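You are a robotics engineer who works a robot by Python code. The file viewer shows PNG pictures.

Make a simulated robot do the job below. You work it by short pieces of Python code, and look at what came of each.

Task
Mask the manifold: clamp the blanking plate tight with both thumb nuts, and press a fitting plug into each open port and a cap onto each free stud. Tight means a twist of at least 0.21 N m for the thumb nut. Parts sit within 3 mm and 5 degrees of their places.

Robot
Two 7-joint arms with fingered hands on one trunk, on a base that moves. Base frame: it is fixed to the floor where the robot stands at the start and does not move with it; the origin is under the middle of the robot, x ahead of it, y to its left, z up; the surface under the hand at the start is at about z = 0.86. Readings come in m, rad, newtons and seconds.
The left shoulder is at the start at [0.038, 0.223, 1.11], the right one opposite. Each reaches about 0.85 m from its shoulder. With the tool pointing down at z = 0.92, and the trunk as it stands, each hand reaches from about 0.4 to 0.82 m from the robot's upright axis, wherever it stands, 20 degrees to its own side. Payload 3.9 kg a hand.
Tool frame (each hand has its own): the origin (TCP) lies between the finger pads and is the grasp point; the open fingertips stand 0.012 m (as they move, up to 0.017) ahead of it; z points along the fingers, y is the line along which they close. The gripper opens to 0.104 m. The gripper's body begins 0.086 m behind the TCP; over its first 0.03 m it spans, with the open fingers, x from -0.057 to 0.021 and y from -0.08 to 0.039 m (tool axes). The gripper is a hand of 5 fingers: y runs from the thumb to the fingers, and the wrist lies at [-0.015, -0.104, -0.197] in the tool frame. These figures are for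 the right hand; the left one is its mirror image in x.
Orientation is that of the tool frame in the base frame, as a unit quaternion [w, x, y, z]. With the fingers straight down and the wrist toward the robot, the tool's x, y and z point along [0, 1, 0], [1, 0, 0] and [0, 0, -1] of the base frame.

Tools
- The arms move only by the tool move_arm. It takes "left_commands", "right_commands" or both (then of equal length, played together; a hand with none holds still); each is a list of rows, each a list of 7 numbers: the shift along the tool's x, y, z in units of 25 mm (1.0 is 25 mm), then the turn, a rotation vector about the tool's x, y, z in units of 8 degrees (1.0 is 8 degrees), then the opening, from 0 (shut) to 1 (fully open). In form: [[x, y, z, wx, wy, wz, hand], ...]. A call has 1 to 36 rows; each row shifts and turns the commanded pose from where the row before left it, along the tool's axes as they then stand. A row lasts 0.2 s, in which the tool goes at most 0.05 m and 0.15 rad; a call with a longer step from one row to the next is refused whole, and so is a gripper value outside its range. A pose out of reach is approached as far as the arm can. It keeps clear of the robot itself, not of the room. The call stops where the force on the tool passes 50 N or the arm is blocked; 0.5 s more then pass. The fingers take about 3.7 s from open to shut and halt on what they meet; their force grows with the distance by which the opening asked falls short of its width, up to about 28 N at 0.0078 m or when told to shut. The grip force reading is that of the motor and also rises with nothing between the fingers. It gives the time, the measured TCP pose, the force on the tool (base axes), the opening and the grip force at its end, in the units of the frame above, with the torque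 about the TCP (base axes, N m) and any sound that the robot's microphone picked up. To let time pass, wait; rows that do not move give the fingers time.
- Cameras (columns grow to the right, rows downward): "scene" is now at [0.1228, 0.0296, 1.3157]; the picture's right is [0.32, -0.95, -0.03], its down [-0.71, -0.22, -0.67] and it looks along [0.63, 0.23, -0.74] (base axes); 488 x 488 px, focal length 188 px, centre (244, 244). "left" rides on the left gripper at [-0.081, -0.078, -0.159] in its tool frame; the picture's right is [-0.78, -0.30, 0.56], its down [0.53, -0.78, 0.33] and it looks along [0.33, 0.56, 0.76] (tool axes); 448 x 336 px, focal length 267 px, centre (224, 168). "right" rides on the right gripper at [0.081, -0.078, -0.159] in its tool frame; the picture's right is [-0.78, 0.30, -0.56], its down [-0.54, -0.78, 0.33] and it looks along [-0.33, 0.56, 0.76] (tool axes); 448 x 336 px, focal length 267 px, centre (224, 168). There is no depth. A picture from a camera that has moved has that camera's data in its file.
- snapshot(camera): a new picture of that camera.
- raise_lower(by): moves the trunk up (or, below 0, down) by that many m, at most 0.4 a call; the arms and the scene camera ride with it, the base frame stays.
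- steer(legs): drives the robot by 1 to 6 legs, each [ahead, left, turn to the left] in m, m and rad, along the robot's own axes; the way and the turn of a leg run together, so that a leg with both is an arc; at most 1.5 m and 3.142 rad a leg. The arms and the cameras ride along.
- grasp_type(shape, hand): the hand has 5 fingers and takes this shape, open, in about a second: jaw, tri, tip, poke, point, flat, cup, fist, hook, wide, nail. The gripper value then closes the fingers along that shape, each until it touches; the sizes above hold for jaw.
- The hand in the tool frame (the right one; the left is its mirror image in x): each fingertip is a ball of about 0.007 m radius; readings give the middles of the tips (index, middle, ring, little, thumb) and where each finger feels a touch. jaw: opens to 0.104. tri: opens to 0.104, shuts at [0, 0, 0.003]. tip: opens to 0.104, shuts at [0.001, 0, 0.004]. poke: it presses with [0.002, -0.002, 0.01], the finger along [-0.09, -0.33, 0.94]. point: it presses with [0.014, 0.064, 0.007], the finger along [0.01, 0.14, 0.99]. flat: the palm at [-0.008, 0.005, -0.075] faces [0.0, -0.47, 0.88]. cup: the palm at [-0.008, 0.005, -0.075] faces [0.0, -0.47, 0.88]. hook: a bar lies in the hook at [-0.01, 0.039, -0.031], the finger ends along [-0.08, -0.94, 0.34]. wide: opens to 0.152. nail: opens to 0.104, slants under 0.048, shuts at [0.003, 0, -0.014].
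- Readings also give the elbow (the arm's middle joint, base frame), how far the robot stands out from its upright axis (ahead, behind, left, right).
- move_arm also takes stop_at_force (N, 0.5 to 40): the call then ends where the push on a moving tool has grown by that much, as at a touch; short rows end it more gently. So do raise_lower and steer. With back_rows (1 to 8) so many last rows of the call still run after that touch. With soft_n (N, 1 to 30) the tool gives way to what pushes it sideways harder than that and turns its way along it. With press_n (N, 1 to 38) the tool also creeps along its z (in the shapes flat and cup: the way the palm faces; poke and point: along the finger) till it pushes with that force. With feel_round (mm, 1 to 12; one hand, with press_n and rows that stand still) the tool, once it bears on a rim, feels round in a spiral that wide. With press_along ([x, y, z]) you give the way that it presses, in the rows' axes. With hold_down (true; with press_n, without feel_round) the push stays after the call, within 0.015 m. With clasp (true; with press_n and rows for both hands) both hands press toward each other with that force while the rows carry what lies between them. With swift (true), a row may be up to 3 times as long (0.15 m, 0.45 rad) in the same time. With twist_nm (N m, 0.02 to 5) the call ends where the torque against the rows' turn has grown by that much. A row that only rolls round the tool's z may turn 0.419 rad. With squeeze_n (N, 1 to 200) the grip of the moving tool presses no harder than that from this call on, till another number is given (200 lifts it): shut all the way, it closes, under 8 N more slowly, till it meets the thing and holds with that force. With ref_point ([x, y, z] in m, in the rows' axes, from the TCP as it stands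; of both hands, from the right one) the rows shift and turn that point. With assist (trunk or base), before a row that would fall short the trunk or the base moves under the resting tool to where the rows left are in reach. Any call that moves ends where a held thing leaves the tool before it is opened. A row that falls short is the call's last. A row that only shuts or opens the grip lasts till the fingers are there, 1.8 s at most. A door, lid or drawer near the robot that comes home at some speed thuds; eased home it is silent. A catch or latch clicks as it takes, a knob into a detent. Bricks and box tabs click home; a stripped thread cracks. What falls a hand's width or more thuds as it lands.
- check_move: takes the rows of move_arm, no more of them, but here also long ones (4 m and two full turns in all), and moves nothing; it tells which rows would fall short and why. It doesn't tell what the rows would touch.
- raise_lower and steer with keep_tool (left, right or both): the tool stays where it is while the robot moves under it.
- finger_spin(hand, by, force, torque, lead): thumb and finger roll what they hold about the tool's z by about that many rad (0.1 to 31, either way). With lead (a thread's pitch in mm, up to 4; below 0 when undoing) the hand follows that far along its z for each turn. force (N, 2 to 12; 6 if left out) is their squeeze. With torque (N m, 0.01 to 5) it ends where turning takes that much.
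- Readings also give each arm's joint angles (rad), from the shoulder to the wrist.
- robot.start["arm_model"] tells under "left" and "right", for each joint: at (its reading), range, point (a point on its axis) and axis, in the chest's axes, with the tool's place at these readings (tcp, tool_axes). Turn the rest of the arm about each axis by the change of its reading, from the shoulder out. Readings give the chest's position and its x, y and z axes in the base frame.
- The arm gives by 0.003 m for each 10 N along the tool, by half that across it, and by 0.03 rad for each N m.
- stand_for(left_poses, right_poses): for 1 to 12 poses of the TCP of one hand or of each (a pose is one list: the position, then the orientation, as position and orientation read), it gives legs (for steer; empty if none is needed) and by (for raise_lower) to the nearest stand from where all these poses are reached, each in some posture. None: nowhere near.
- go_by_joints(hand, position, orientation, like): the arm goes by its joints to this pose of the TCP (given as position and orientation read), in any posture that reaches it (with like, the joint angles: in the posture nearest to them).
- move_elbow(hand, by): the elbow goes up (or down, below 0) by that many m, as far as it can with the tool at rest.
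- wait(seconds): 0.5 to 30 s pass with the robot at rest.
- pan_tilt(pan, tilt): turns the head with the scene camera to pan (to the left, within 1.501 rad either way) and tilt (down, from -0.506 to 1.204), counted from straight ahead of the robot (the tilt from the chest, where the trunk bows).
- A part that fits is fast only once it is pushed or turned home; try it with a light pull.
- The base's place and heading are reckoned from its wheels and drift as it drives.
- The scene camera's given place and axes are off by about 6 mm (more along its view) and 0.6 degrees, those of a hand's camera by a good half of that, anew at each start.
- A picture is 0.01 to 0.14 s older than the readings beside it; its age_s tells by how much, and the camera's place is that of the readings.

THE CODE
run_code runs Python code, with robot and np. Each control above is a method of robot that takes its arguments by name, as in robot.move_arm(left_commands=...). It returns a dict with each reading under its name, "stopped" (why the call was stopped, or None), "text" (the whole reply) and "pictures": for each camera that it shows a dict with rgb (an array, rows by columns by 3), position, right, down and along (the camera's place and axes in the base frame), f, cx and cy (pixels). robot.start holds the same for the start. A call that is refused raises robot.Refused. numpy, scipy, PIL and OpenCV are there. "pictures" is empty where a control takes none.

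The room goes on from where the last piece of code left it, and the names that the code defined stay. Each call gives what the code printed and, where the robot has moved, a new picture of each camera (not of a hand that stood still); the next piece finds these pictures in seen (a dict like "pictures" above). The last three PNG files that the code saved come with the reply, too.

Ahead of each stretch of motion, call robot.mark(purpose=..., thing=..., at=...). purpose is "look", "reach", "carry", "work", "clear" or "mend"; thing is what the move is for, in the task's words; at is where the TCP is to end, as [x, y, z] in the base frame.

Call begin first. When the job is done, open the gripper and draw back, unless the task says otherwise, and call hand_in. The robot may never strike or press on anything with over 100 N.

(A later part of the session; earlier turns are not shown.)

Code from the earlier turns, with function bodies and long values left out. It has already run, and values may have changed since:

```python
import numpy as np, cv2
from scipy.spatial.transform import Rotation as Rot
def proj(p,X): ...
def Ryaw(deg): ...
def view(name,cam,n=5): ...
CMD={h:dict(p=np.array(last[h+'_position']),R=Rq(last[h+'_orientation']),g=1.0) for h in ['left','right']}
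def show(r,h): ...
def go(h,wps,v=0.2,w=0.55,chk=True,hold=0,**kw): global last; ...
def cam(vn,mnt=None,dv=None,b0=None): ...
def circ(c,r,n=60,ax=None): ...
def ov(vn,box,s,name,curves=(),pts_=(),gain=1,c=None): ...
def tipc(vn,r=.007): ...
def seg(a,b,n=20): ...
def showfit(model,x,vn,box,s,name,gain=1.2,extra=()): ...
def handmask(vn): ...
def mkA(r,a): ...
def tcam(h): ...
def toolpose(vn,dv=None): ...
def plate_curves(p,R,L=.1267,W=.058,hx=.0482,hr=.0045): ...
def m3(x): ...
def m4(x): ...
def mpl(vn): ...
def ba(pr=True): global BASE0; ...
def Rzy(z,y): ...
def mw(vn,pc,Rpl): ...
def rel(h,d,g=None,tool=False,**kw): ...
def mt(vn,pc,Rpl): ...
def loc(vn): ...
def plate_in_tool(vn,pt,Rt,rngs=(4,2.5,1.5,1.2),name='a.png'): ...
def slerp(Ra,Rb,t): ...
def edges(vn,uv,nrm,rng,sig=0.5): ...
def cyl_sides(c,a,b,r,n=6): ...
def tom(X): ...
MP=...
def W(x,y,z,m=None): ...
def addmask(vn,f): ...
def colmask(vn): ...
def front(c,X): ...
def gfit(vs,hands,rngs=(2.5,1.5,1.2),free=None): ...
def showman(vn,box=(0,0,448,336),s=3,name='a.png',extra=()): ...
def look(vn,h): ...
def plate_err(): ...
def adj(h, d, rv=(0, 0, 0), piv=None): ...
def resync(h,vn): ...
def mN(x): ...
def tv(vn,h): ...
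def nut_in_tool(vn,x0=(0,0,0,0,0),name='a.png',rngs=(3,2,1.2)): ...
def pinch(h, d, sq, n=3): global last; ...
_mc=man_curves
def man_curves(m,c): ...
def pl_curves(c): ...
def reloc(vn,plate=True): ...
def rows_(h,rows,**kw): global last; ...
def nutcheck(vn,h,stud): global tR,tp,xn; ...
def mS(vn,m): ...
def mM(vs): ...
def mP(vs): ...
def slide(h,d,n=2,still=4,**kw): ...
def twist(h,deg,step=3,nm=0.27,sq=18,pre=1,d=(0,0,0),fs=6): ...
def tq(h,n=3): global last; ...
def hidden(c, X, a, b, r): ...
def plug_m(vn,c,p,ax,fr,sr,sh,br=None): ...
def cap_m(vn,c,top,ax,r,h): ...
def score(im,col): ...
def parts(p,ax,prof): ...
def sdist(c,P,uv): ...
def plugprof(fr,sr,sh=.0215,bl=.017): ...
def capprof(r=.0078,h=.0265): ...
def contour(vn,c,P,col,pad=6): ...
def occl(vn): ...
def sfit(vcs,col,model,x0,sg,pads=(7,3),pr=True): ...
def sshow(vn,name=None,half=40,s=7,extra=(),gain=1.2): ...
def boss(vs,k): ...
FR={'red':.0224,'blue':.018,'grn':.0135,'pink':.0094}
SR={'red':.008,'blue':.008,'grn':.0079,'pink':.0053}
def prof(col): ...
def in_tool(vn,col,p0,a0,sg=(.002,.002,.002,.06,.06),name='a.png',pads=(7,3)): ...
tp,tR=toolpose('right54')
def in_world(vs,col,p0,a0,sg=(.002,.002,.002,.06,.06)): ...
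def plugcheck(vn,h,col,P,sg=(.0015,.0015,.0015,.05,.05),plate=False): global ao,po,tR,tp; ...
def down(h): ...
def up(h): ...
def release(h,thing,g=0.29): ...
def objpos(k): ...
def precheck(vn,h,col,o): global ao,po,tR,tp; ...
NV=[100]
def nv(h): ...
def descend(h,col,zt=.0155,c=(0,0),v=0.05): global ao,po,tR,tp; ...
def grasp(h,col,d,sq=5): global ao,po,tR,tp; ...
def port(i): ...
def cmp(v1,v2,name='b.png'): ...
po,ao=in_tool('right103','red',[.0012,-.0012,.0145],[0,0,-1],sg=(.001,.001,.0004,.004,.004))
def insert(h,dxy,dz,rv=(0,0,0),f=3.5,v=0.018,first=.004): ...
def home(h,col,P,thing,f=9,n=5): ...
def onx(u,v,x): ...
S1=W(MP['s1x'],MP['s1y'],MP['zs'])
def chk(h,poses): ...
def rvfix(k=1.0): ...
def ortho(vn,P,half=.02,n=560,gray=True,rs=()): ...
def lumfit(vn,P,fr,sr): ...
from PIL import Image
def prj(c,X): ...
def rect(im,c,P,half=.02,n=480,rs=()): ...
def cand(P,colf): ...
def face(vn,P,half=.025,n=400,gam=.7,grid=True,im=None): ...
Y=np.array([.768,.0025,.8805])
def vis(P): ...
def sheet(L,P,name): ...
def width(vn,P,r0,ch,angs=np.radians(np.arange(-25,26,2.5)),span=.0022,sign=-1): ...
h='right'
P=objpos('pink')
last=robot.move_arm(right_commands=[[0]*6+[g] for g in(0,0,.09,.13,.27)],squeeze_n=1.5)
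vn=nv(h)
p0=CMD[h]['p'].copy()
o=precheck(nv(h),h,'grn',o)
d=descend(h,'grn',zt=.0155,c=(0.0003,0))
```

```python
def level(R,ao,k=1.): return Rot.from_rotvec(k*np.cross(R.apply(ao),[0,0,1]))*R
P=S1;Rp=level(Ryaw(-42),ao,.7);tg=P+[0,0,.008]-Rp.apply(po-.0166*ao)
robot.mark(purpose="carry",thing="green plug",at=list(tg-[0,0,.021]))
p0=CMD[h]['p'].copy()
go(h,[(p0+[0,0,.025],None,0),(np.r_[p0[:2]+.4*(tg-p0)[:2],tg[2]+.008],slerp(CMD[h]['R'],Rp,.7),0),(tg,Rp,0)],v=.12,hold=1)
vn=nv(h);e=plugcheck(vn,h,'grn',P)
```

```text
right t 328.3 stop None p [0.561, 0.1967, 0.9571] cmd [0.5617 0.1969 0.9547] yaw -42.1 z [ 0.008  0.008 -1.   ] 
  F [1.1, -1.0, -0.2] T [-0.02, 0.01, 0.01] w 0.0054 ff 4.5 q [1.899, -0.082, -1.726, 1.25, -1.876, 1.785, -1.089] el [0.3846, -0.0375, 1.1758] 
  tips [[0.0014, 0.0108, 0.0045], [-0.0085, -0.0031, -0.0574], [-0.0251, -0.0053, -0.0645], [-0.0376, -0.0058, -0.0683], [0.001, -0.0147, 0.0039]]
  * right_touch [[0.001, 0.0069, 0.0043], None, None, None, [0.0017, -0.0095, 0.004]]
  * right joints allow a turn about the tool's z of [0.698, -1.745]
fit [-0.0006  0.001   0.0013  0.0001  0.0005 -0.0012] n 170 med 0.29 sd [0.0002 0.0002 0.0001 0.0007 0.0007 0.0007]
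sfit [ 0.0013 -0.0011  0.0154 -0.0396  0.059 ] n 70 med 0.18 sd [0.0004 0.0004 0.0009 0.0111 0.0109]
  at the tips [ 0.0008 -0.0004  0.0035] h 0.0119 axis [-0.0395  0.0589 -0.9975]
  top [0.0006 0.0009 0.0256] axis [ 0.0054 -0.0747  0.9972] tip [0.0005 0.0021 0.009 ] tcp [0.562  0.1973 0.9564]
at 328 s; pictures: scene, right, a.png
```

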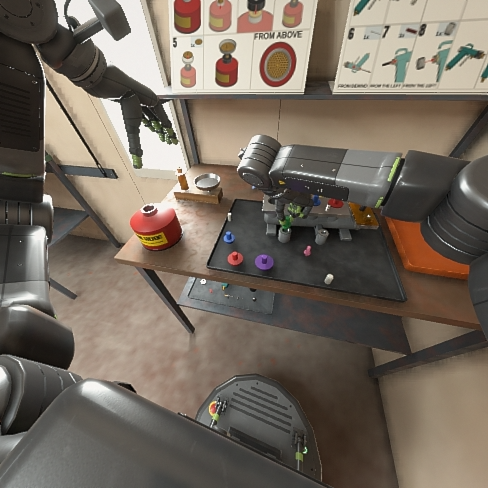

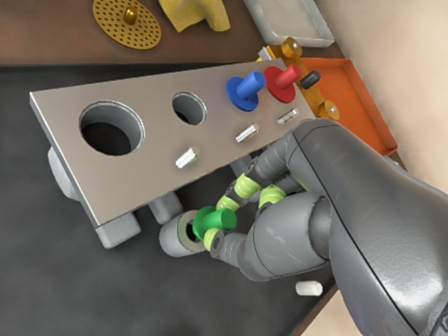

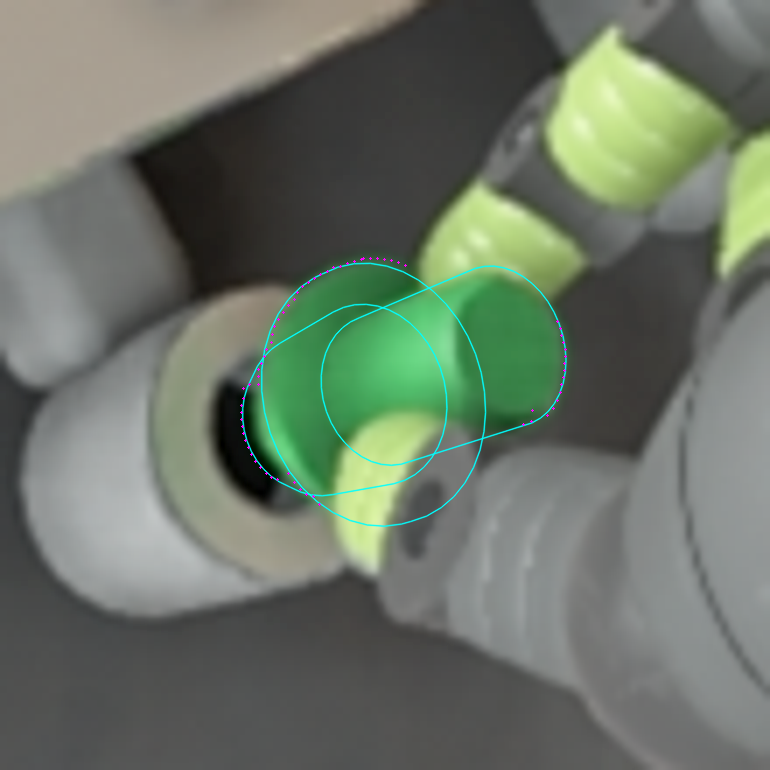

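```python
po=np.array([.001,-.0006,.0147]);ao=np.array([.005,.02,-1]);ao/=np.linalg.norm(ao)
e=tp+tR.apply(po-.01*ao)-P;print(e,tR.apply(ao))
robot.mark(purpose="work",thing="green plug",at=list(CMD[h]['p']-[0,0,.022]))
insert(h,(-e[0],-e[1]-.0003),.027,rv=rvfix(.6),f=3.5)
vn=nv(h);e=plugcheck(vn,h,'grn',P)
```

```text
[0.0008 0.0005 0.0162] [ 0.0064 -0.0156  0.9999]
right t 330.8 stop stopped in row 10 (right hand): the force on the tool changed by as much as was asked; the commanded pose now lies on the row's line, as far along as the tool got p [0.5606, 0.1965, 0.9352] cmd [0.5609 0.1964 0.9277] yaw -42.1 z [ 0.013 -0.001 -1.   ] 
  F [1.8, 0.7, 0.1] T [0.02, -0.01, -0.03] w 0.0048 ff 4.6 q [1.827, -0.079, -1.702, 1.262, -1.955, 1.805, -1.077] el [0.3864, -0.0375, 1.1529] 
  tips [[0.0006, 0.0125, 0.0051], [-0.0085, -0.0031, -0.0574], [-0.0251, -0.0053, -0.0645], [-0.0376, -0.0058, -0.0683], [0.0013, -0.0136, 0.0043]]
  * right_touch [[0.0009, 0.0068, 0.0049], None, None, None, [0.0007, -0.0089, 0.0038]]
  * right joints allow a turn about the tool's z of [0.698, -1.745]
  * heard snap
  * stopped in row 10 (right hand) the force on the tool changed by as much as was asked; the commanded pose now lies on the row's line, as far along as the tool got
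fit [ 0.0004  0.0002  0.0005 -0.0013 -0.0007  0.0011] n 158 med 0.22 sd [0.0001 0.0001 0.0001 0.0007 0.0006 0.0007]
sfit [ 0.0015 -0.0014  0.0138  0.0231  0.0101] n 59 med 0.25 sd [0.0004 0.0005 0.001  0.0149 0.0158]
  at the tips [ 0.0018 -0.0013  0.0035] h 0.0103 axis [ 0.0231  0.0101 -0.9997]
  top [-0.0006  0.0013  0.0055] axis [0.0071 0.0118 0.9999] tip [-0.0007  0.0011 -0.011 ] tcp [0.5608 0.1974 0.9348]
at 331 s; pictures: scene, right, a.png
```

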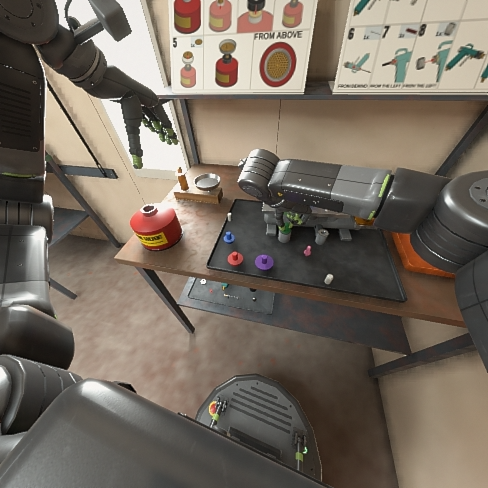

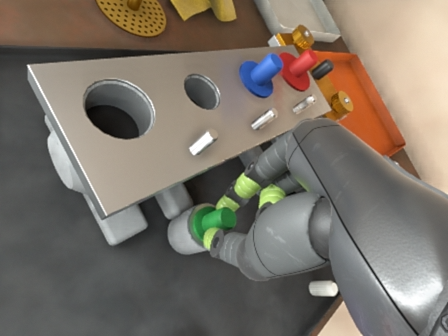

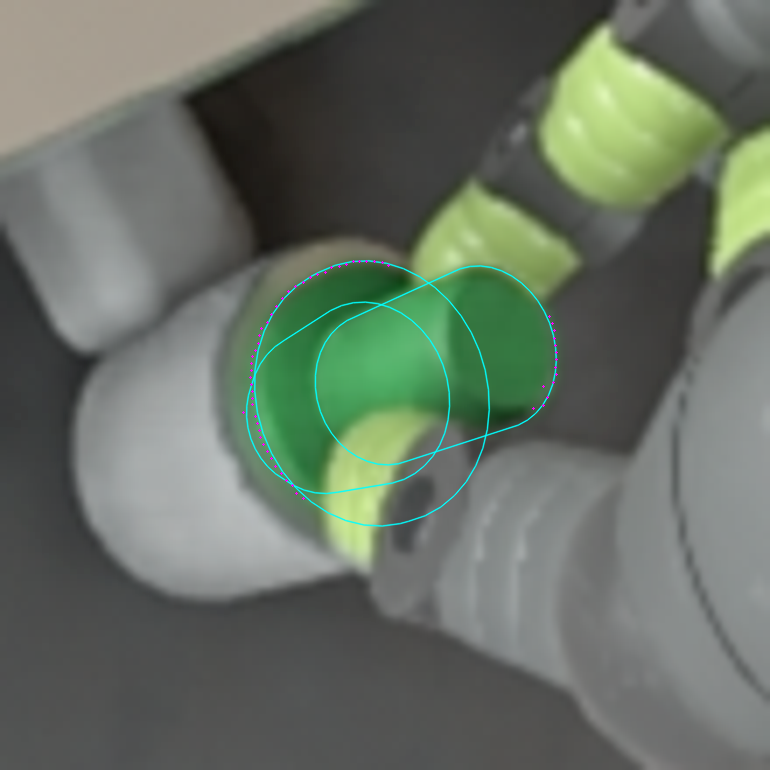

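```python
home(h,'grn',P,"green plug",f=7,n=4)
```

```text
right t 331.7 stop None p [0.5611, 0.1971, 0.9331] cmd [0.5606 0.1965 0.9352] yaw -42.2 z [ 0.021 -0.002 -1.   ] 
  F [2.0, -0.6, 5.7] T [0.01, -0.04, -0.02] w 0.0068 ff 5.8 q [1.826, -0.079, -1.705, 1.264, -1.958, 1.803, -1.072] el [0.3868, -0.0373, 1.1549] 
  tips [[0.0008, 0.0115, 0.0054], [-0.0079, -0.0014, -0.0595], [-0.0248, -0.0041, -0.0655], [-0.0373, -0.0052, -0.0705], [0.0008, -0.0141, 0.0032]]
  * left_mean force [0.05, 0.21, -0.2]
  * right_mean force [1.52, 1.06, 3.74]
  * right_touch [[0.0009, 0.0072, 0.0051], None, None, None, [0.0015, -0.0093, 0.0027]]
  * right joints allow a turn about the tool's z of [0.698, -1.745]
fit [ 0.     -0.0001  0.001   0.0002 -0.0002 -0.0006] n 158 med 0.2 sd [0.0001 0.0001 0.0001 0.0007 0.0006 0.0007]
sfit [ 0.0019 -0.0018  0.0127  0.0257  0.0259] n 57 med 0.33 sd [0.0004 0.0004 0.0009 0.0137 0.0127]
  at the tips [ 0.0021 -0.0015  0.0035] h 0.0092 axis [ 0.0257  0.0259 -0.9993]
  top [-0.0006  0.0015  0.0057] axis [0.0174 0.003  0.9998] tip [-0.0009  0.0014 -0.0109] tcp [0.5608 0.1971 0.9338]
right t 333.4 stop None p [0.5612, 0.1969, 0.9349] cmd [0.5611 0.1971 0.9331] yaw -42.2 z [ 0.018 -0.005 -1.   ] 
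  F [2.0, 0.6, -2.7] T [0.0, -0.05, 0.02] w 0.0068 ff 6.4 q [1.829, -0.079, -1.703, 1.265, -1.953, 1.806, -1.075] el [0.3876, -0.0384, 1.1579] 
  tips [[0.0008, 0.0115, 0.0054], [-0.0079, -0.0014, -0.0595], [-0.0248, -0.0041, -0.0655], [-0.0373, -0.0052, -0.0705], [0.0008, -0.0141, 0.0032]]
  * left_mean force [0.05, 0.16, -0.02]
  * right_mean force [1.67, -0.13, -2.08]
  * right_touch [[0.0012, 0.007, 0.0051], None, None, None, [0.0001, -0.0084, 0.0026]]
  * right joints allow a turn about the tool's z of [0.698, -1.745]
fit [ 0.0008 -0.0003 -0.0006 -0.0001  0.0002  0.001 ] n 159 med 0.2 sd [0.0001 0.0001 0.0001 0.0007 0.0006 0.0007]
sfit [ 0.0021 -0.0021  0.0127  0.0501  0.0221] n 58 med 0.23 sd [0.0004 0.0004 0.0009 0.0111 0.0111]
  at the tips [ 0.0026 -0.0019  0.0035] h 0.0092 axis [ 0.05    0.0221 -0.9985]
  top [-0.0009  0.0019  0.0072] axis [0.0346 0.0241 0.9991] tip [-0.0015  0.0015 -0.0094] tcp [0.5606 0.1972 0.9353]
at 333 s; pictures: scene, a.png
```

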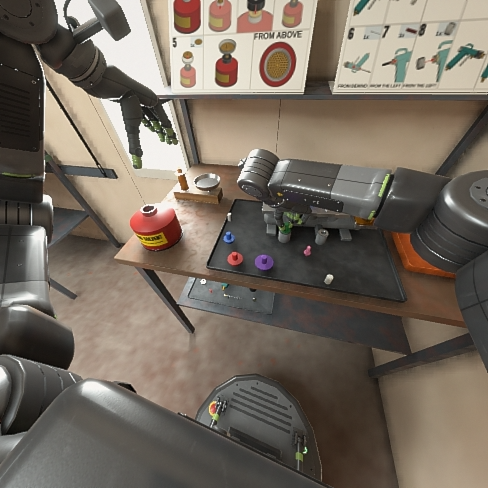

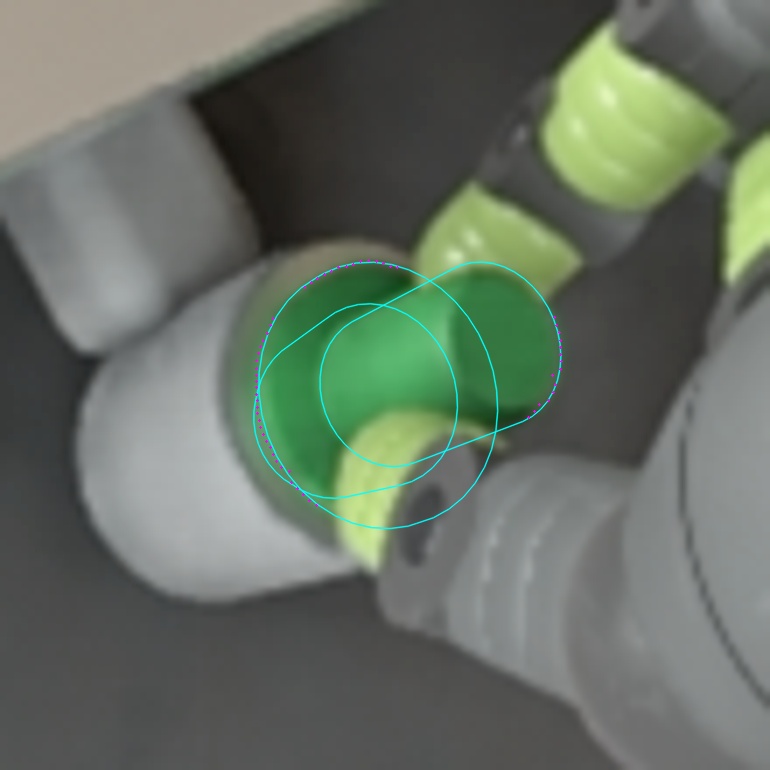

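```python
vn=h+str(NV[0]);resync(h,vn);release(h,"green plug",.27)
vn=nv(h);view(vn,h);reloc(vn,False)
def seat(vns,col,P,z0=.0034,sg=(.0003,.0003,.003,.03,.03),name='a.png'):
    pr=prof(col)[:2] if col!='cap' else prof(col)
    x=sfit([(v,cam(v)) for v in vns],col,lambda x:parts(P+x[:3],[x[3],x[4],1],pr),[0,0,z0,0,0],sg)
    if name: sshow(vns[-1],name,half=55,s=7)
    return x
seat([vn],'blue',port(3));seat([vn],'red',port(4));seat([vn],'grn',S1)
```

```text
right t 334.9 stop None p [0.561, 0.1949, 0.9358] cmd [0.5609 0.197  0.9351] yaw -42.1 z [ 0.015  0.    -1.   ] 
  F [-0.1, 0.0, 0.2] T [0.0, 0.02, -0.03] w 0.0272 ff 0.0 q [1.831, -0.08, -1.702, 1.262, -1.951, 1.806, -1.077] el [0.3891, -0.0366, 1.1567] 
  tips [[-0.0008, 0.0215, 0.0037], [-0.0081, -0.0039, -0.0494], [-0.0248, -0.0073, -0.0561], [-0.037, -0.0081, -0.063], [0.0001, -0.0217, 0.0033]]
  * left_mean force [-0.08, 0.14, -0.01]
  * right_mean force [0.59, 0.15, -0.9]
  * right joints allow a turn about the tool's z of [0.698, -1.745]
fit [ 0.0007  0.0011 -0.001  -0.0009  0.0002 -0.0001] n 155 med 0.21 sd [0.0001 0.0001 0.0001 0.0007 0.0006 0.0007]
sfit [-0.0001  0.      0.0034  0.0002  0.0035] n 125 med 0.09 sd [0.0002 0.0002 0.0002 0.0052 0.0059]
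sfit [-0.0001 -0.0001  0.0031  0.0022  0.0016] n 108 med 0.09 sd [0.0002 0.0003 0.0002 0.0045 0.005 ]
sfit [-0.0001  0.0003  0.0034  0.0042 -0.028 ] n 82 med 0.30 sd [0.0001 0.0003 0.0004 0.0068 0.011 ]
at 335 s; pictures: scene, right, a.png
```

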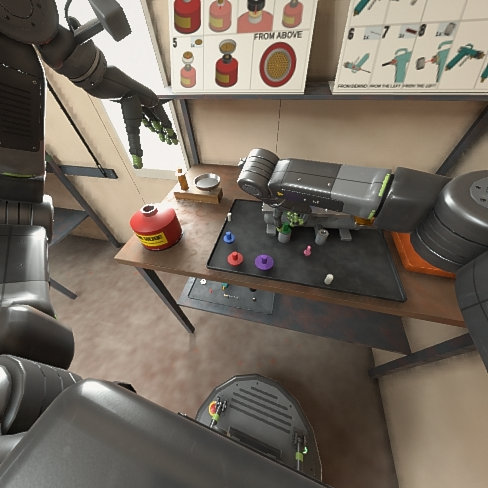

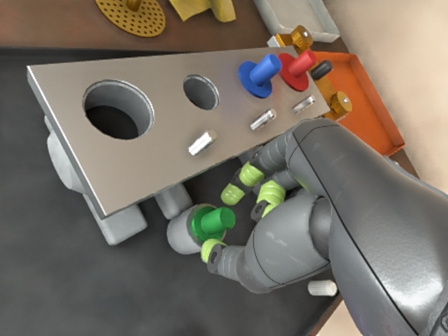

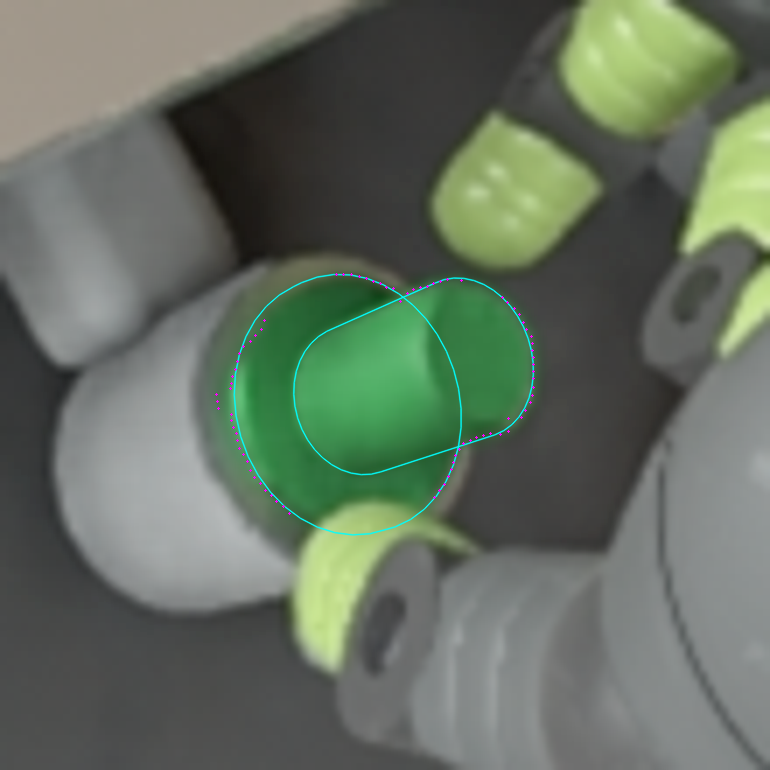

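```python
vr=vn;view('left2','left');view('scene126','scene')
m=lambda x:[('left2',cam('left2',dv=x),X,front(cam('left2',dv=x),X)) for X in _mc(MP,cam('left2',dv=x))[4:8]+_mc(MP,cam('left2',dv=x))[9:11]]
tp,tR=toolpose(vr)
print(proj(cam('left2'),tp))
ov('left2',(0,0,448,336),3,'a.png',curves=_mc(MP,cam('left2'))[4:11],gain=1.3)
ov(vr,(180,100,448,336),5,'b.png',gain=1.4)
ov('scene126',(240,150,400,270),8,'c.png',gain=1.5);
```

```text
[479.639   73.2663]
at 335 s; pictures: a.png, b.png, c.png
```

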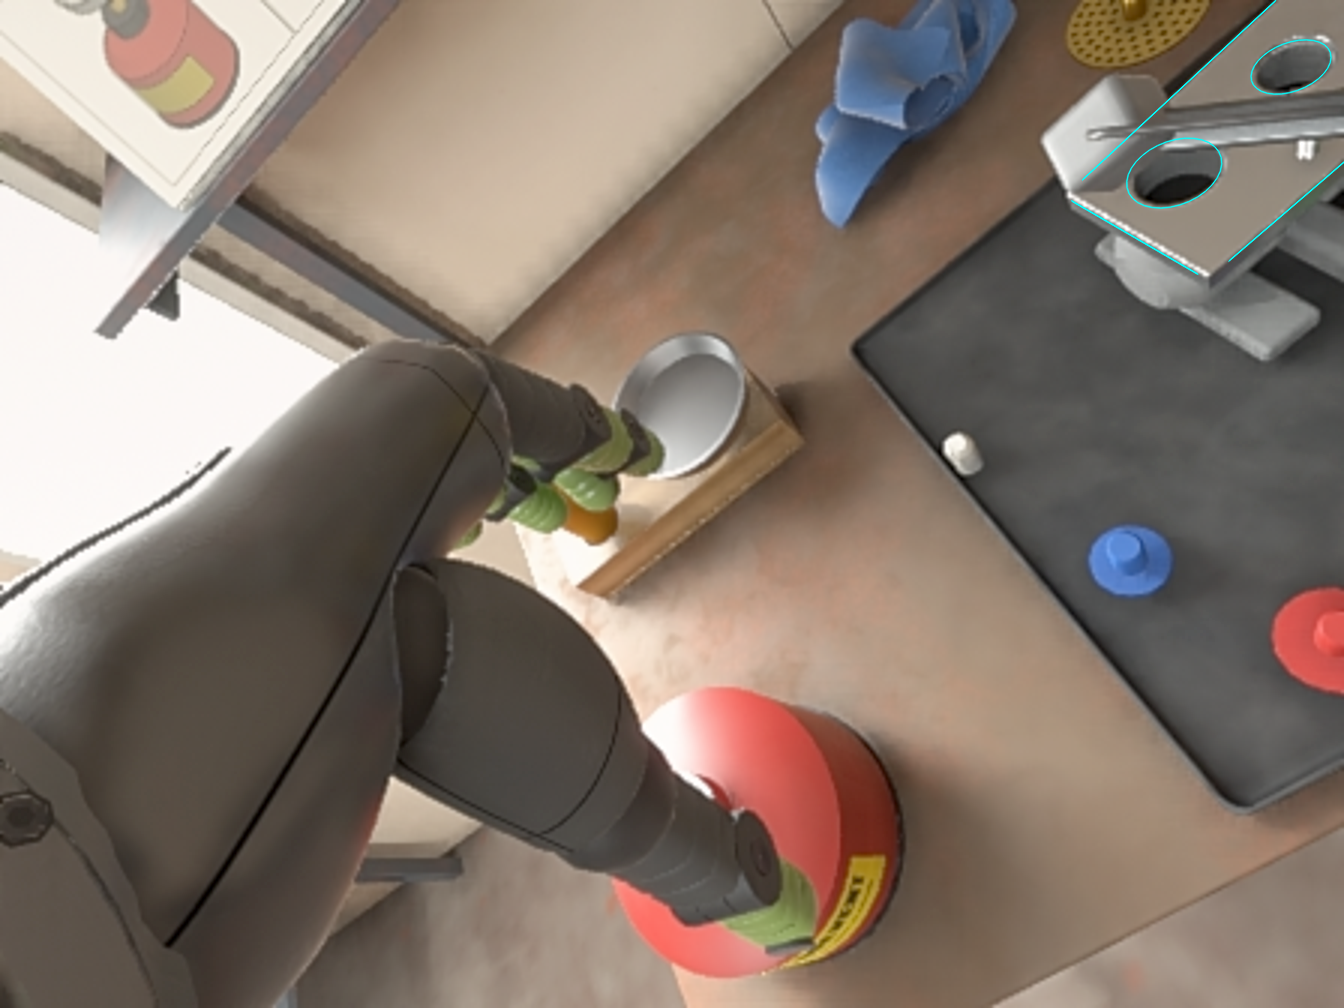

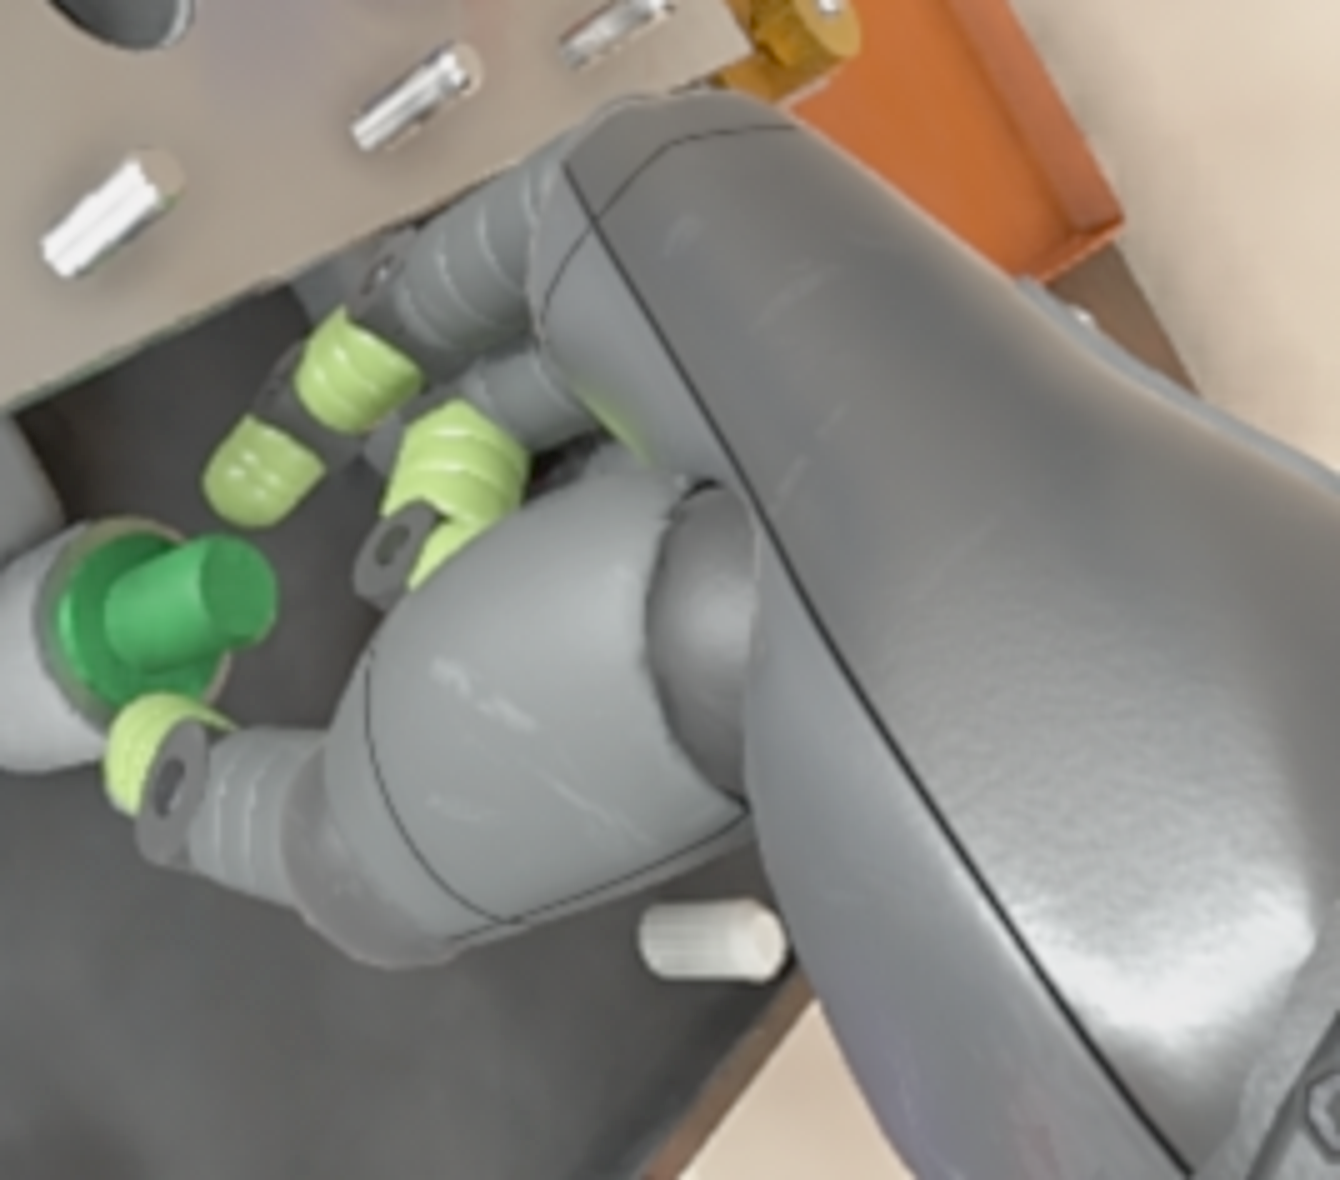

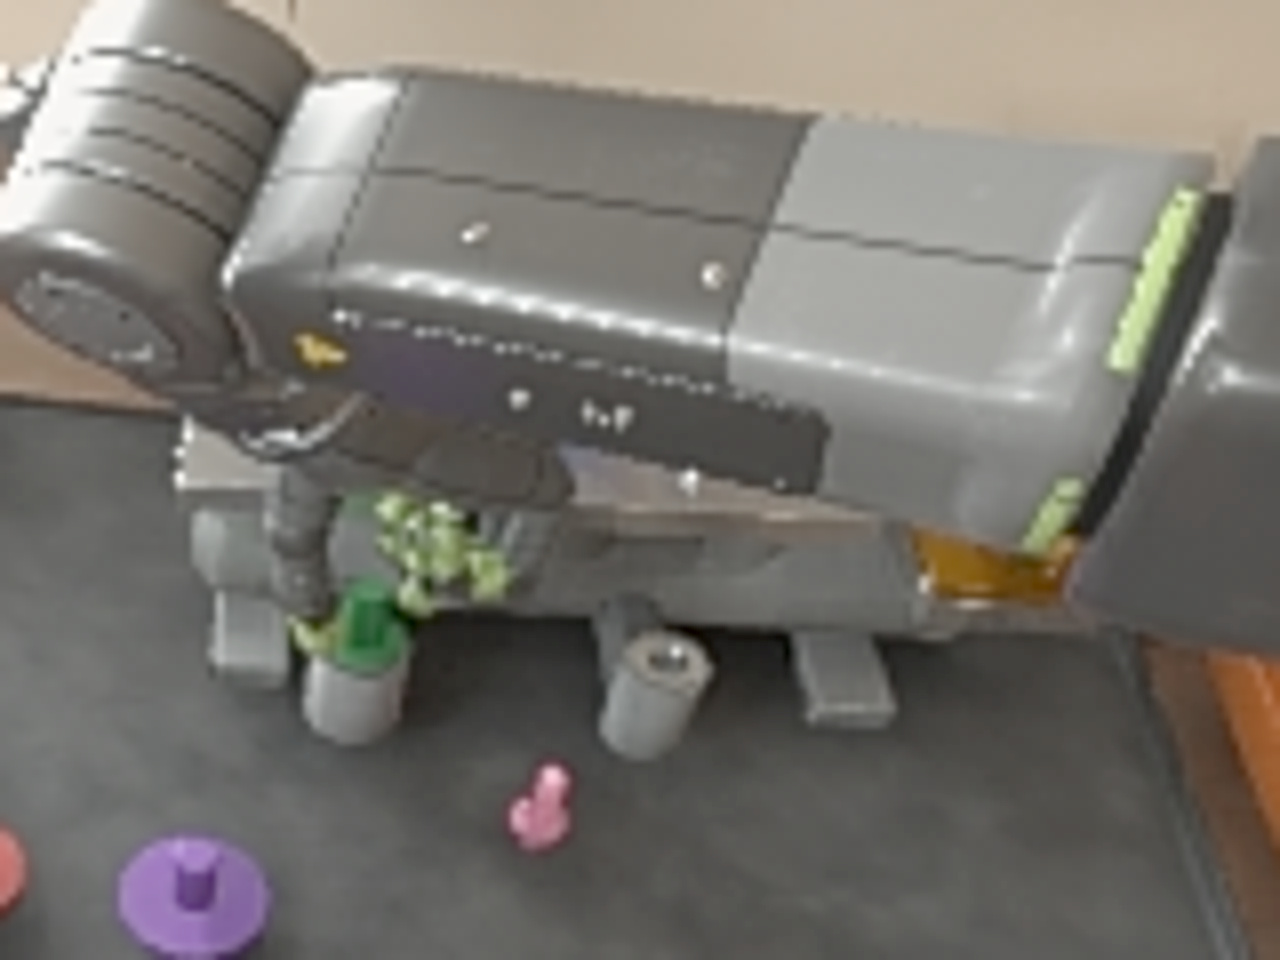

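```python
tc=tcam('right')
def ray(c,uv):
    d=c['along']+c['right']*(uv[0]-c['cx'])/c['f']+c['down']*(uv[1]-c['cy'])/c['f'];return d
def onx(px,x):
    uv=np.array(px)/5+[180,100];d=ray(tc,uv);t=(x-tc['position'][0])/d[0];return tc['position']+t*d,t
J={}
for k,px,x,w_ in[('iD',(315,410),.002,125),('iP',(415,305),.005,150),('iM',(640,200),.011,200),('tI',(205,790),.001,140),('tM',(390,850),.003,230),('tC',(700,650),.004,360),('mP',(420,440),-.009,120),('mD',(420,560),-.008,120)]:
    J[k],t=onx(px,x);print(k,J[k],'r',w_/10*t/267)
T=np.array(last['right_fingertips']);print(T,[ (proj(tc,t)-[180,100])*5 for t in T])
print(np.linalg.norm(T[0]-J['iD']),np.linalg.norm(J['iP']-J['iD']),np.linalg.norm(J['iP']-J['iM']),np.linalg.norm(T[4]-J['tI']),np.linalg.norm(J['tM']-J['tI']),np.linalg.norm(J['tM']-J['tC']))
w_=lambda *a:np.array([tp+tR.apply(x) for x in a])
cv=[w_(T[0],J['iD']),w_(J['iD'],J['iP']),w_(J['iP'],J['iM']),w_(T[4],J['tI']),w_(J['tI'],J['tM']),w_(J['tM'],J['tC']),w_(J['mP'],J['mD']),w_(J['mD'],T[1])]
ov('scene126',(260,180,340,250),12,'a.png',gain=1.5,curves=cv)
yc=[circ(Y,.01125,24),circ(Y+[0,0,.0218],.0069,16)]
Image.fromarray(np.vstack([np.hstack([ov(v,(0,0,448,336),2,None,curves=yc,gain=1.2) for v in r_]) for r_ in(('right17','right32'),('right48','right56'))])).save('b.png')
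ov('scene1',(200,60,488,320),4,'c.png',gain=1.2,curves=yc);
```

```text
iD [ 0.002   0.0276 -0.0129] r 0.009074786385642054
iP [ 0.005   0.0348 -0.0357] r 0.010080924758817306
iM [ 0.011   0.0235 -0.0807] r 0.010249899897118699
tI [ 0.001  -0.0293 -0.0139] r 0.00847442072088655
tM [ 0.003  -0.0394 -0.0541] r 0.010738072655650768
tC [ 0.004  -0.0253 -0.0883] r 0.014310715748134601
mP [-0.009   0.0252 -0.0245] r 0.008414877184081451
mD [-0.008   0.0032 -0.0326] r 0.00757028713306269
[[-0.0008  0.0215  0.0037]
 [-0.0081 -0.0039 -0.0494]
 [-0.0248 -0.0073 -0.0561]
 [-0.037  -0.0081 -0.063 ]
 [ 0.0001 -0.0217  0.0033]] [array([252.836 , 483.7696]), array([505.7286, 583.4291]), array([648.2209, 668.7393]), array([770.7707, 715.9194]), array([157.9723, 748.2989])]
0.017859677671463996 0.024129449137508 0.04681277929178738 0.018824961328820944 0.04154558968101497 0.03696925994293308
at 335 s; pictures: a.png, b.png, c.png
```

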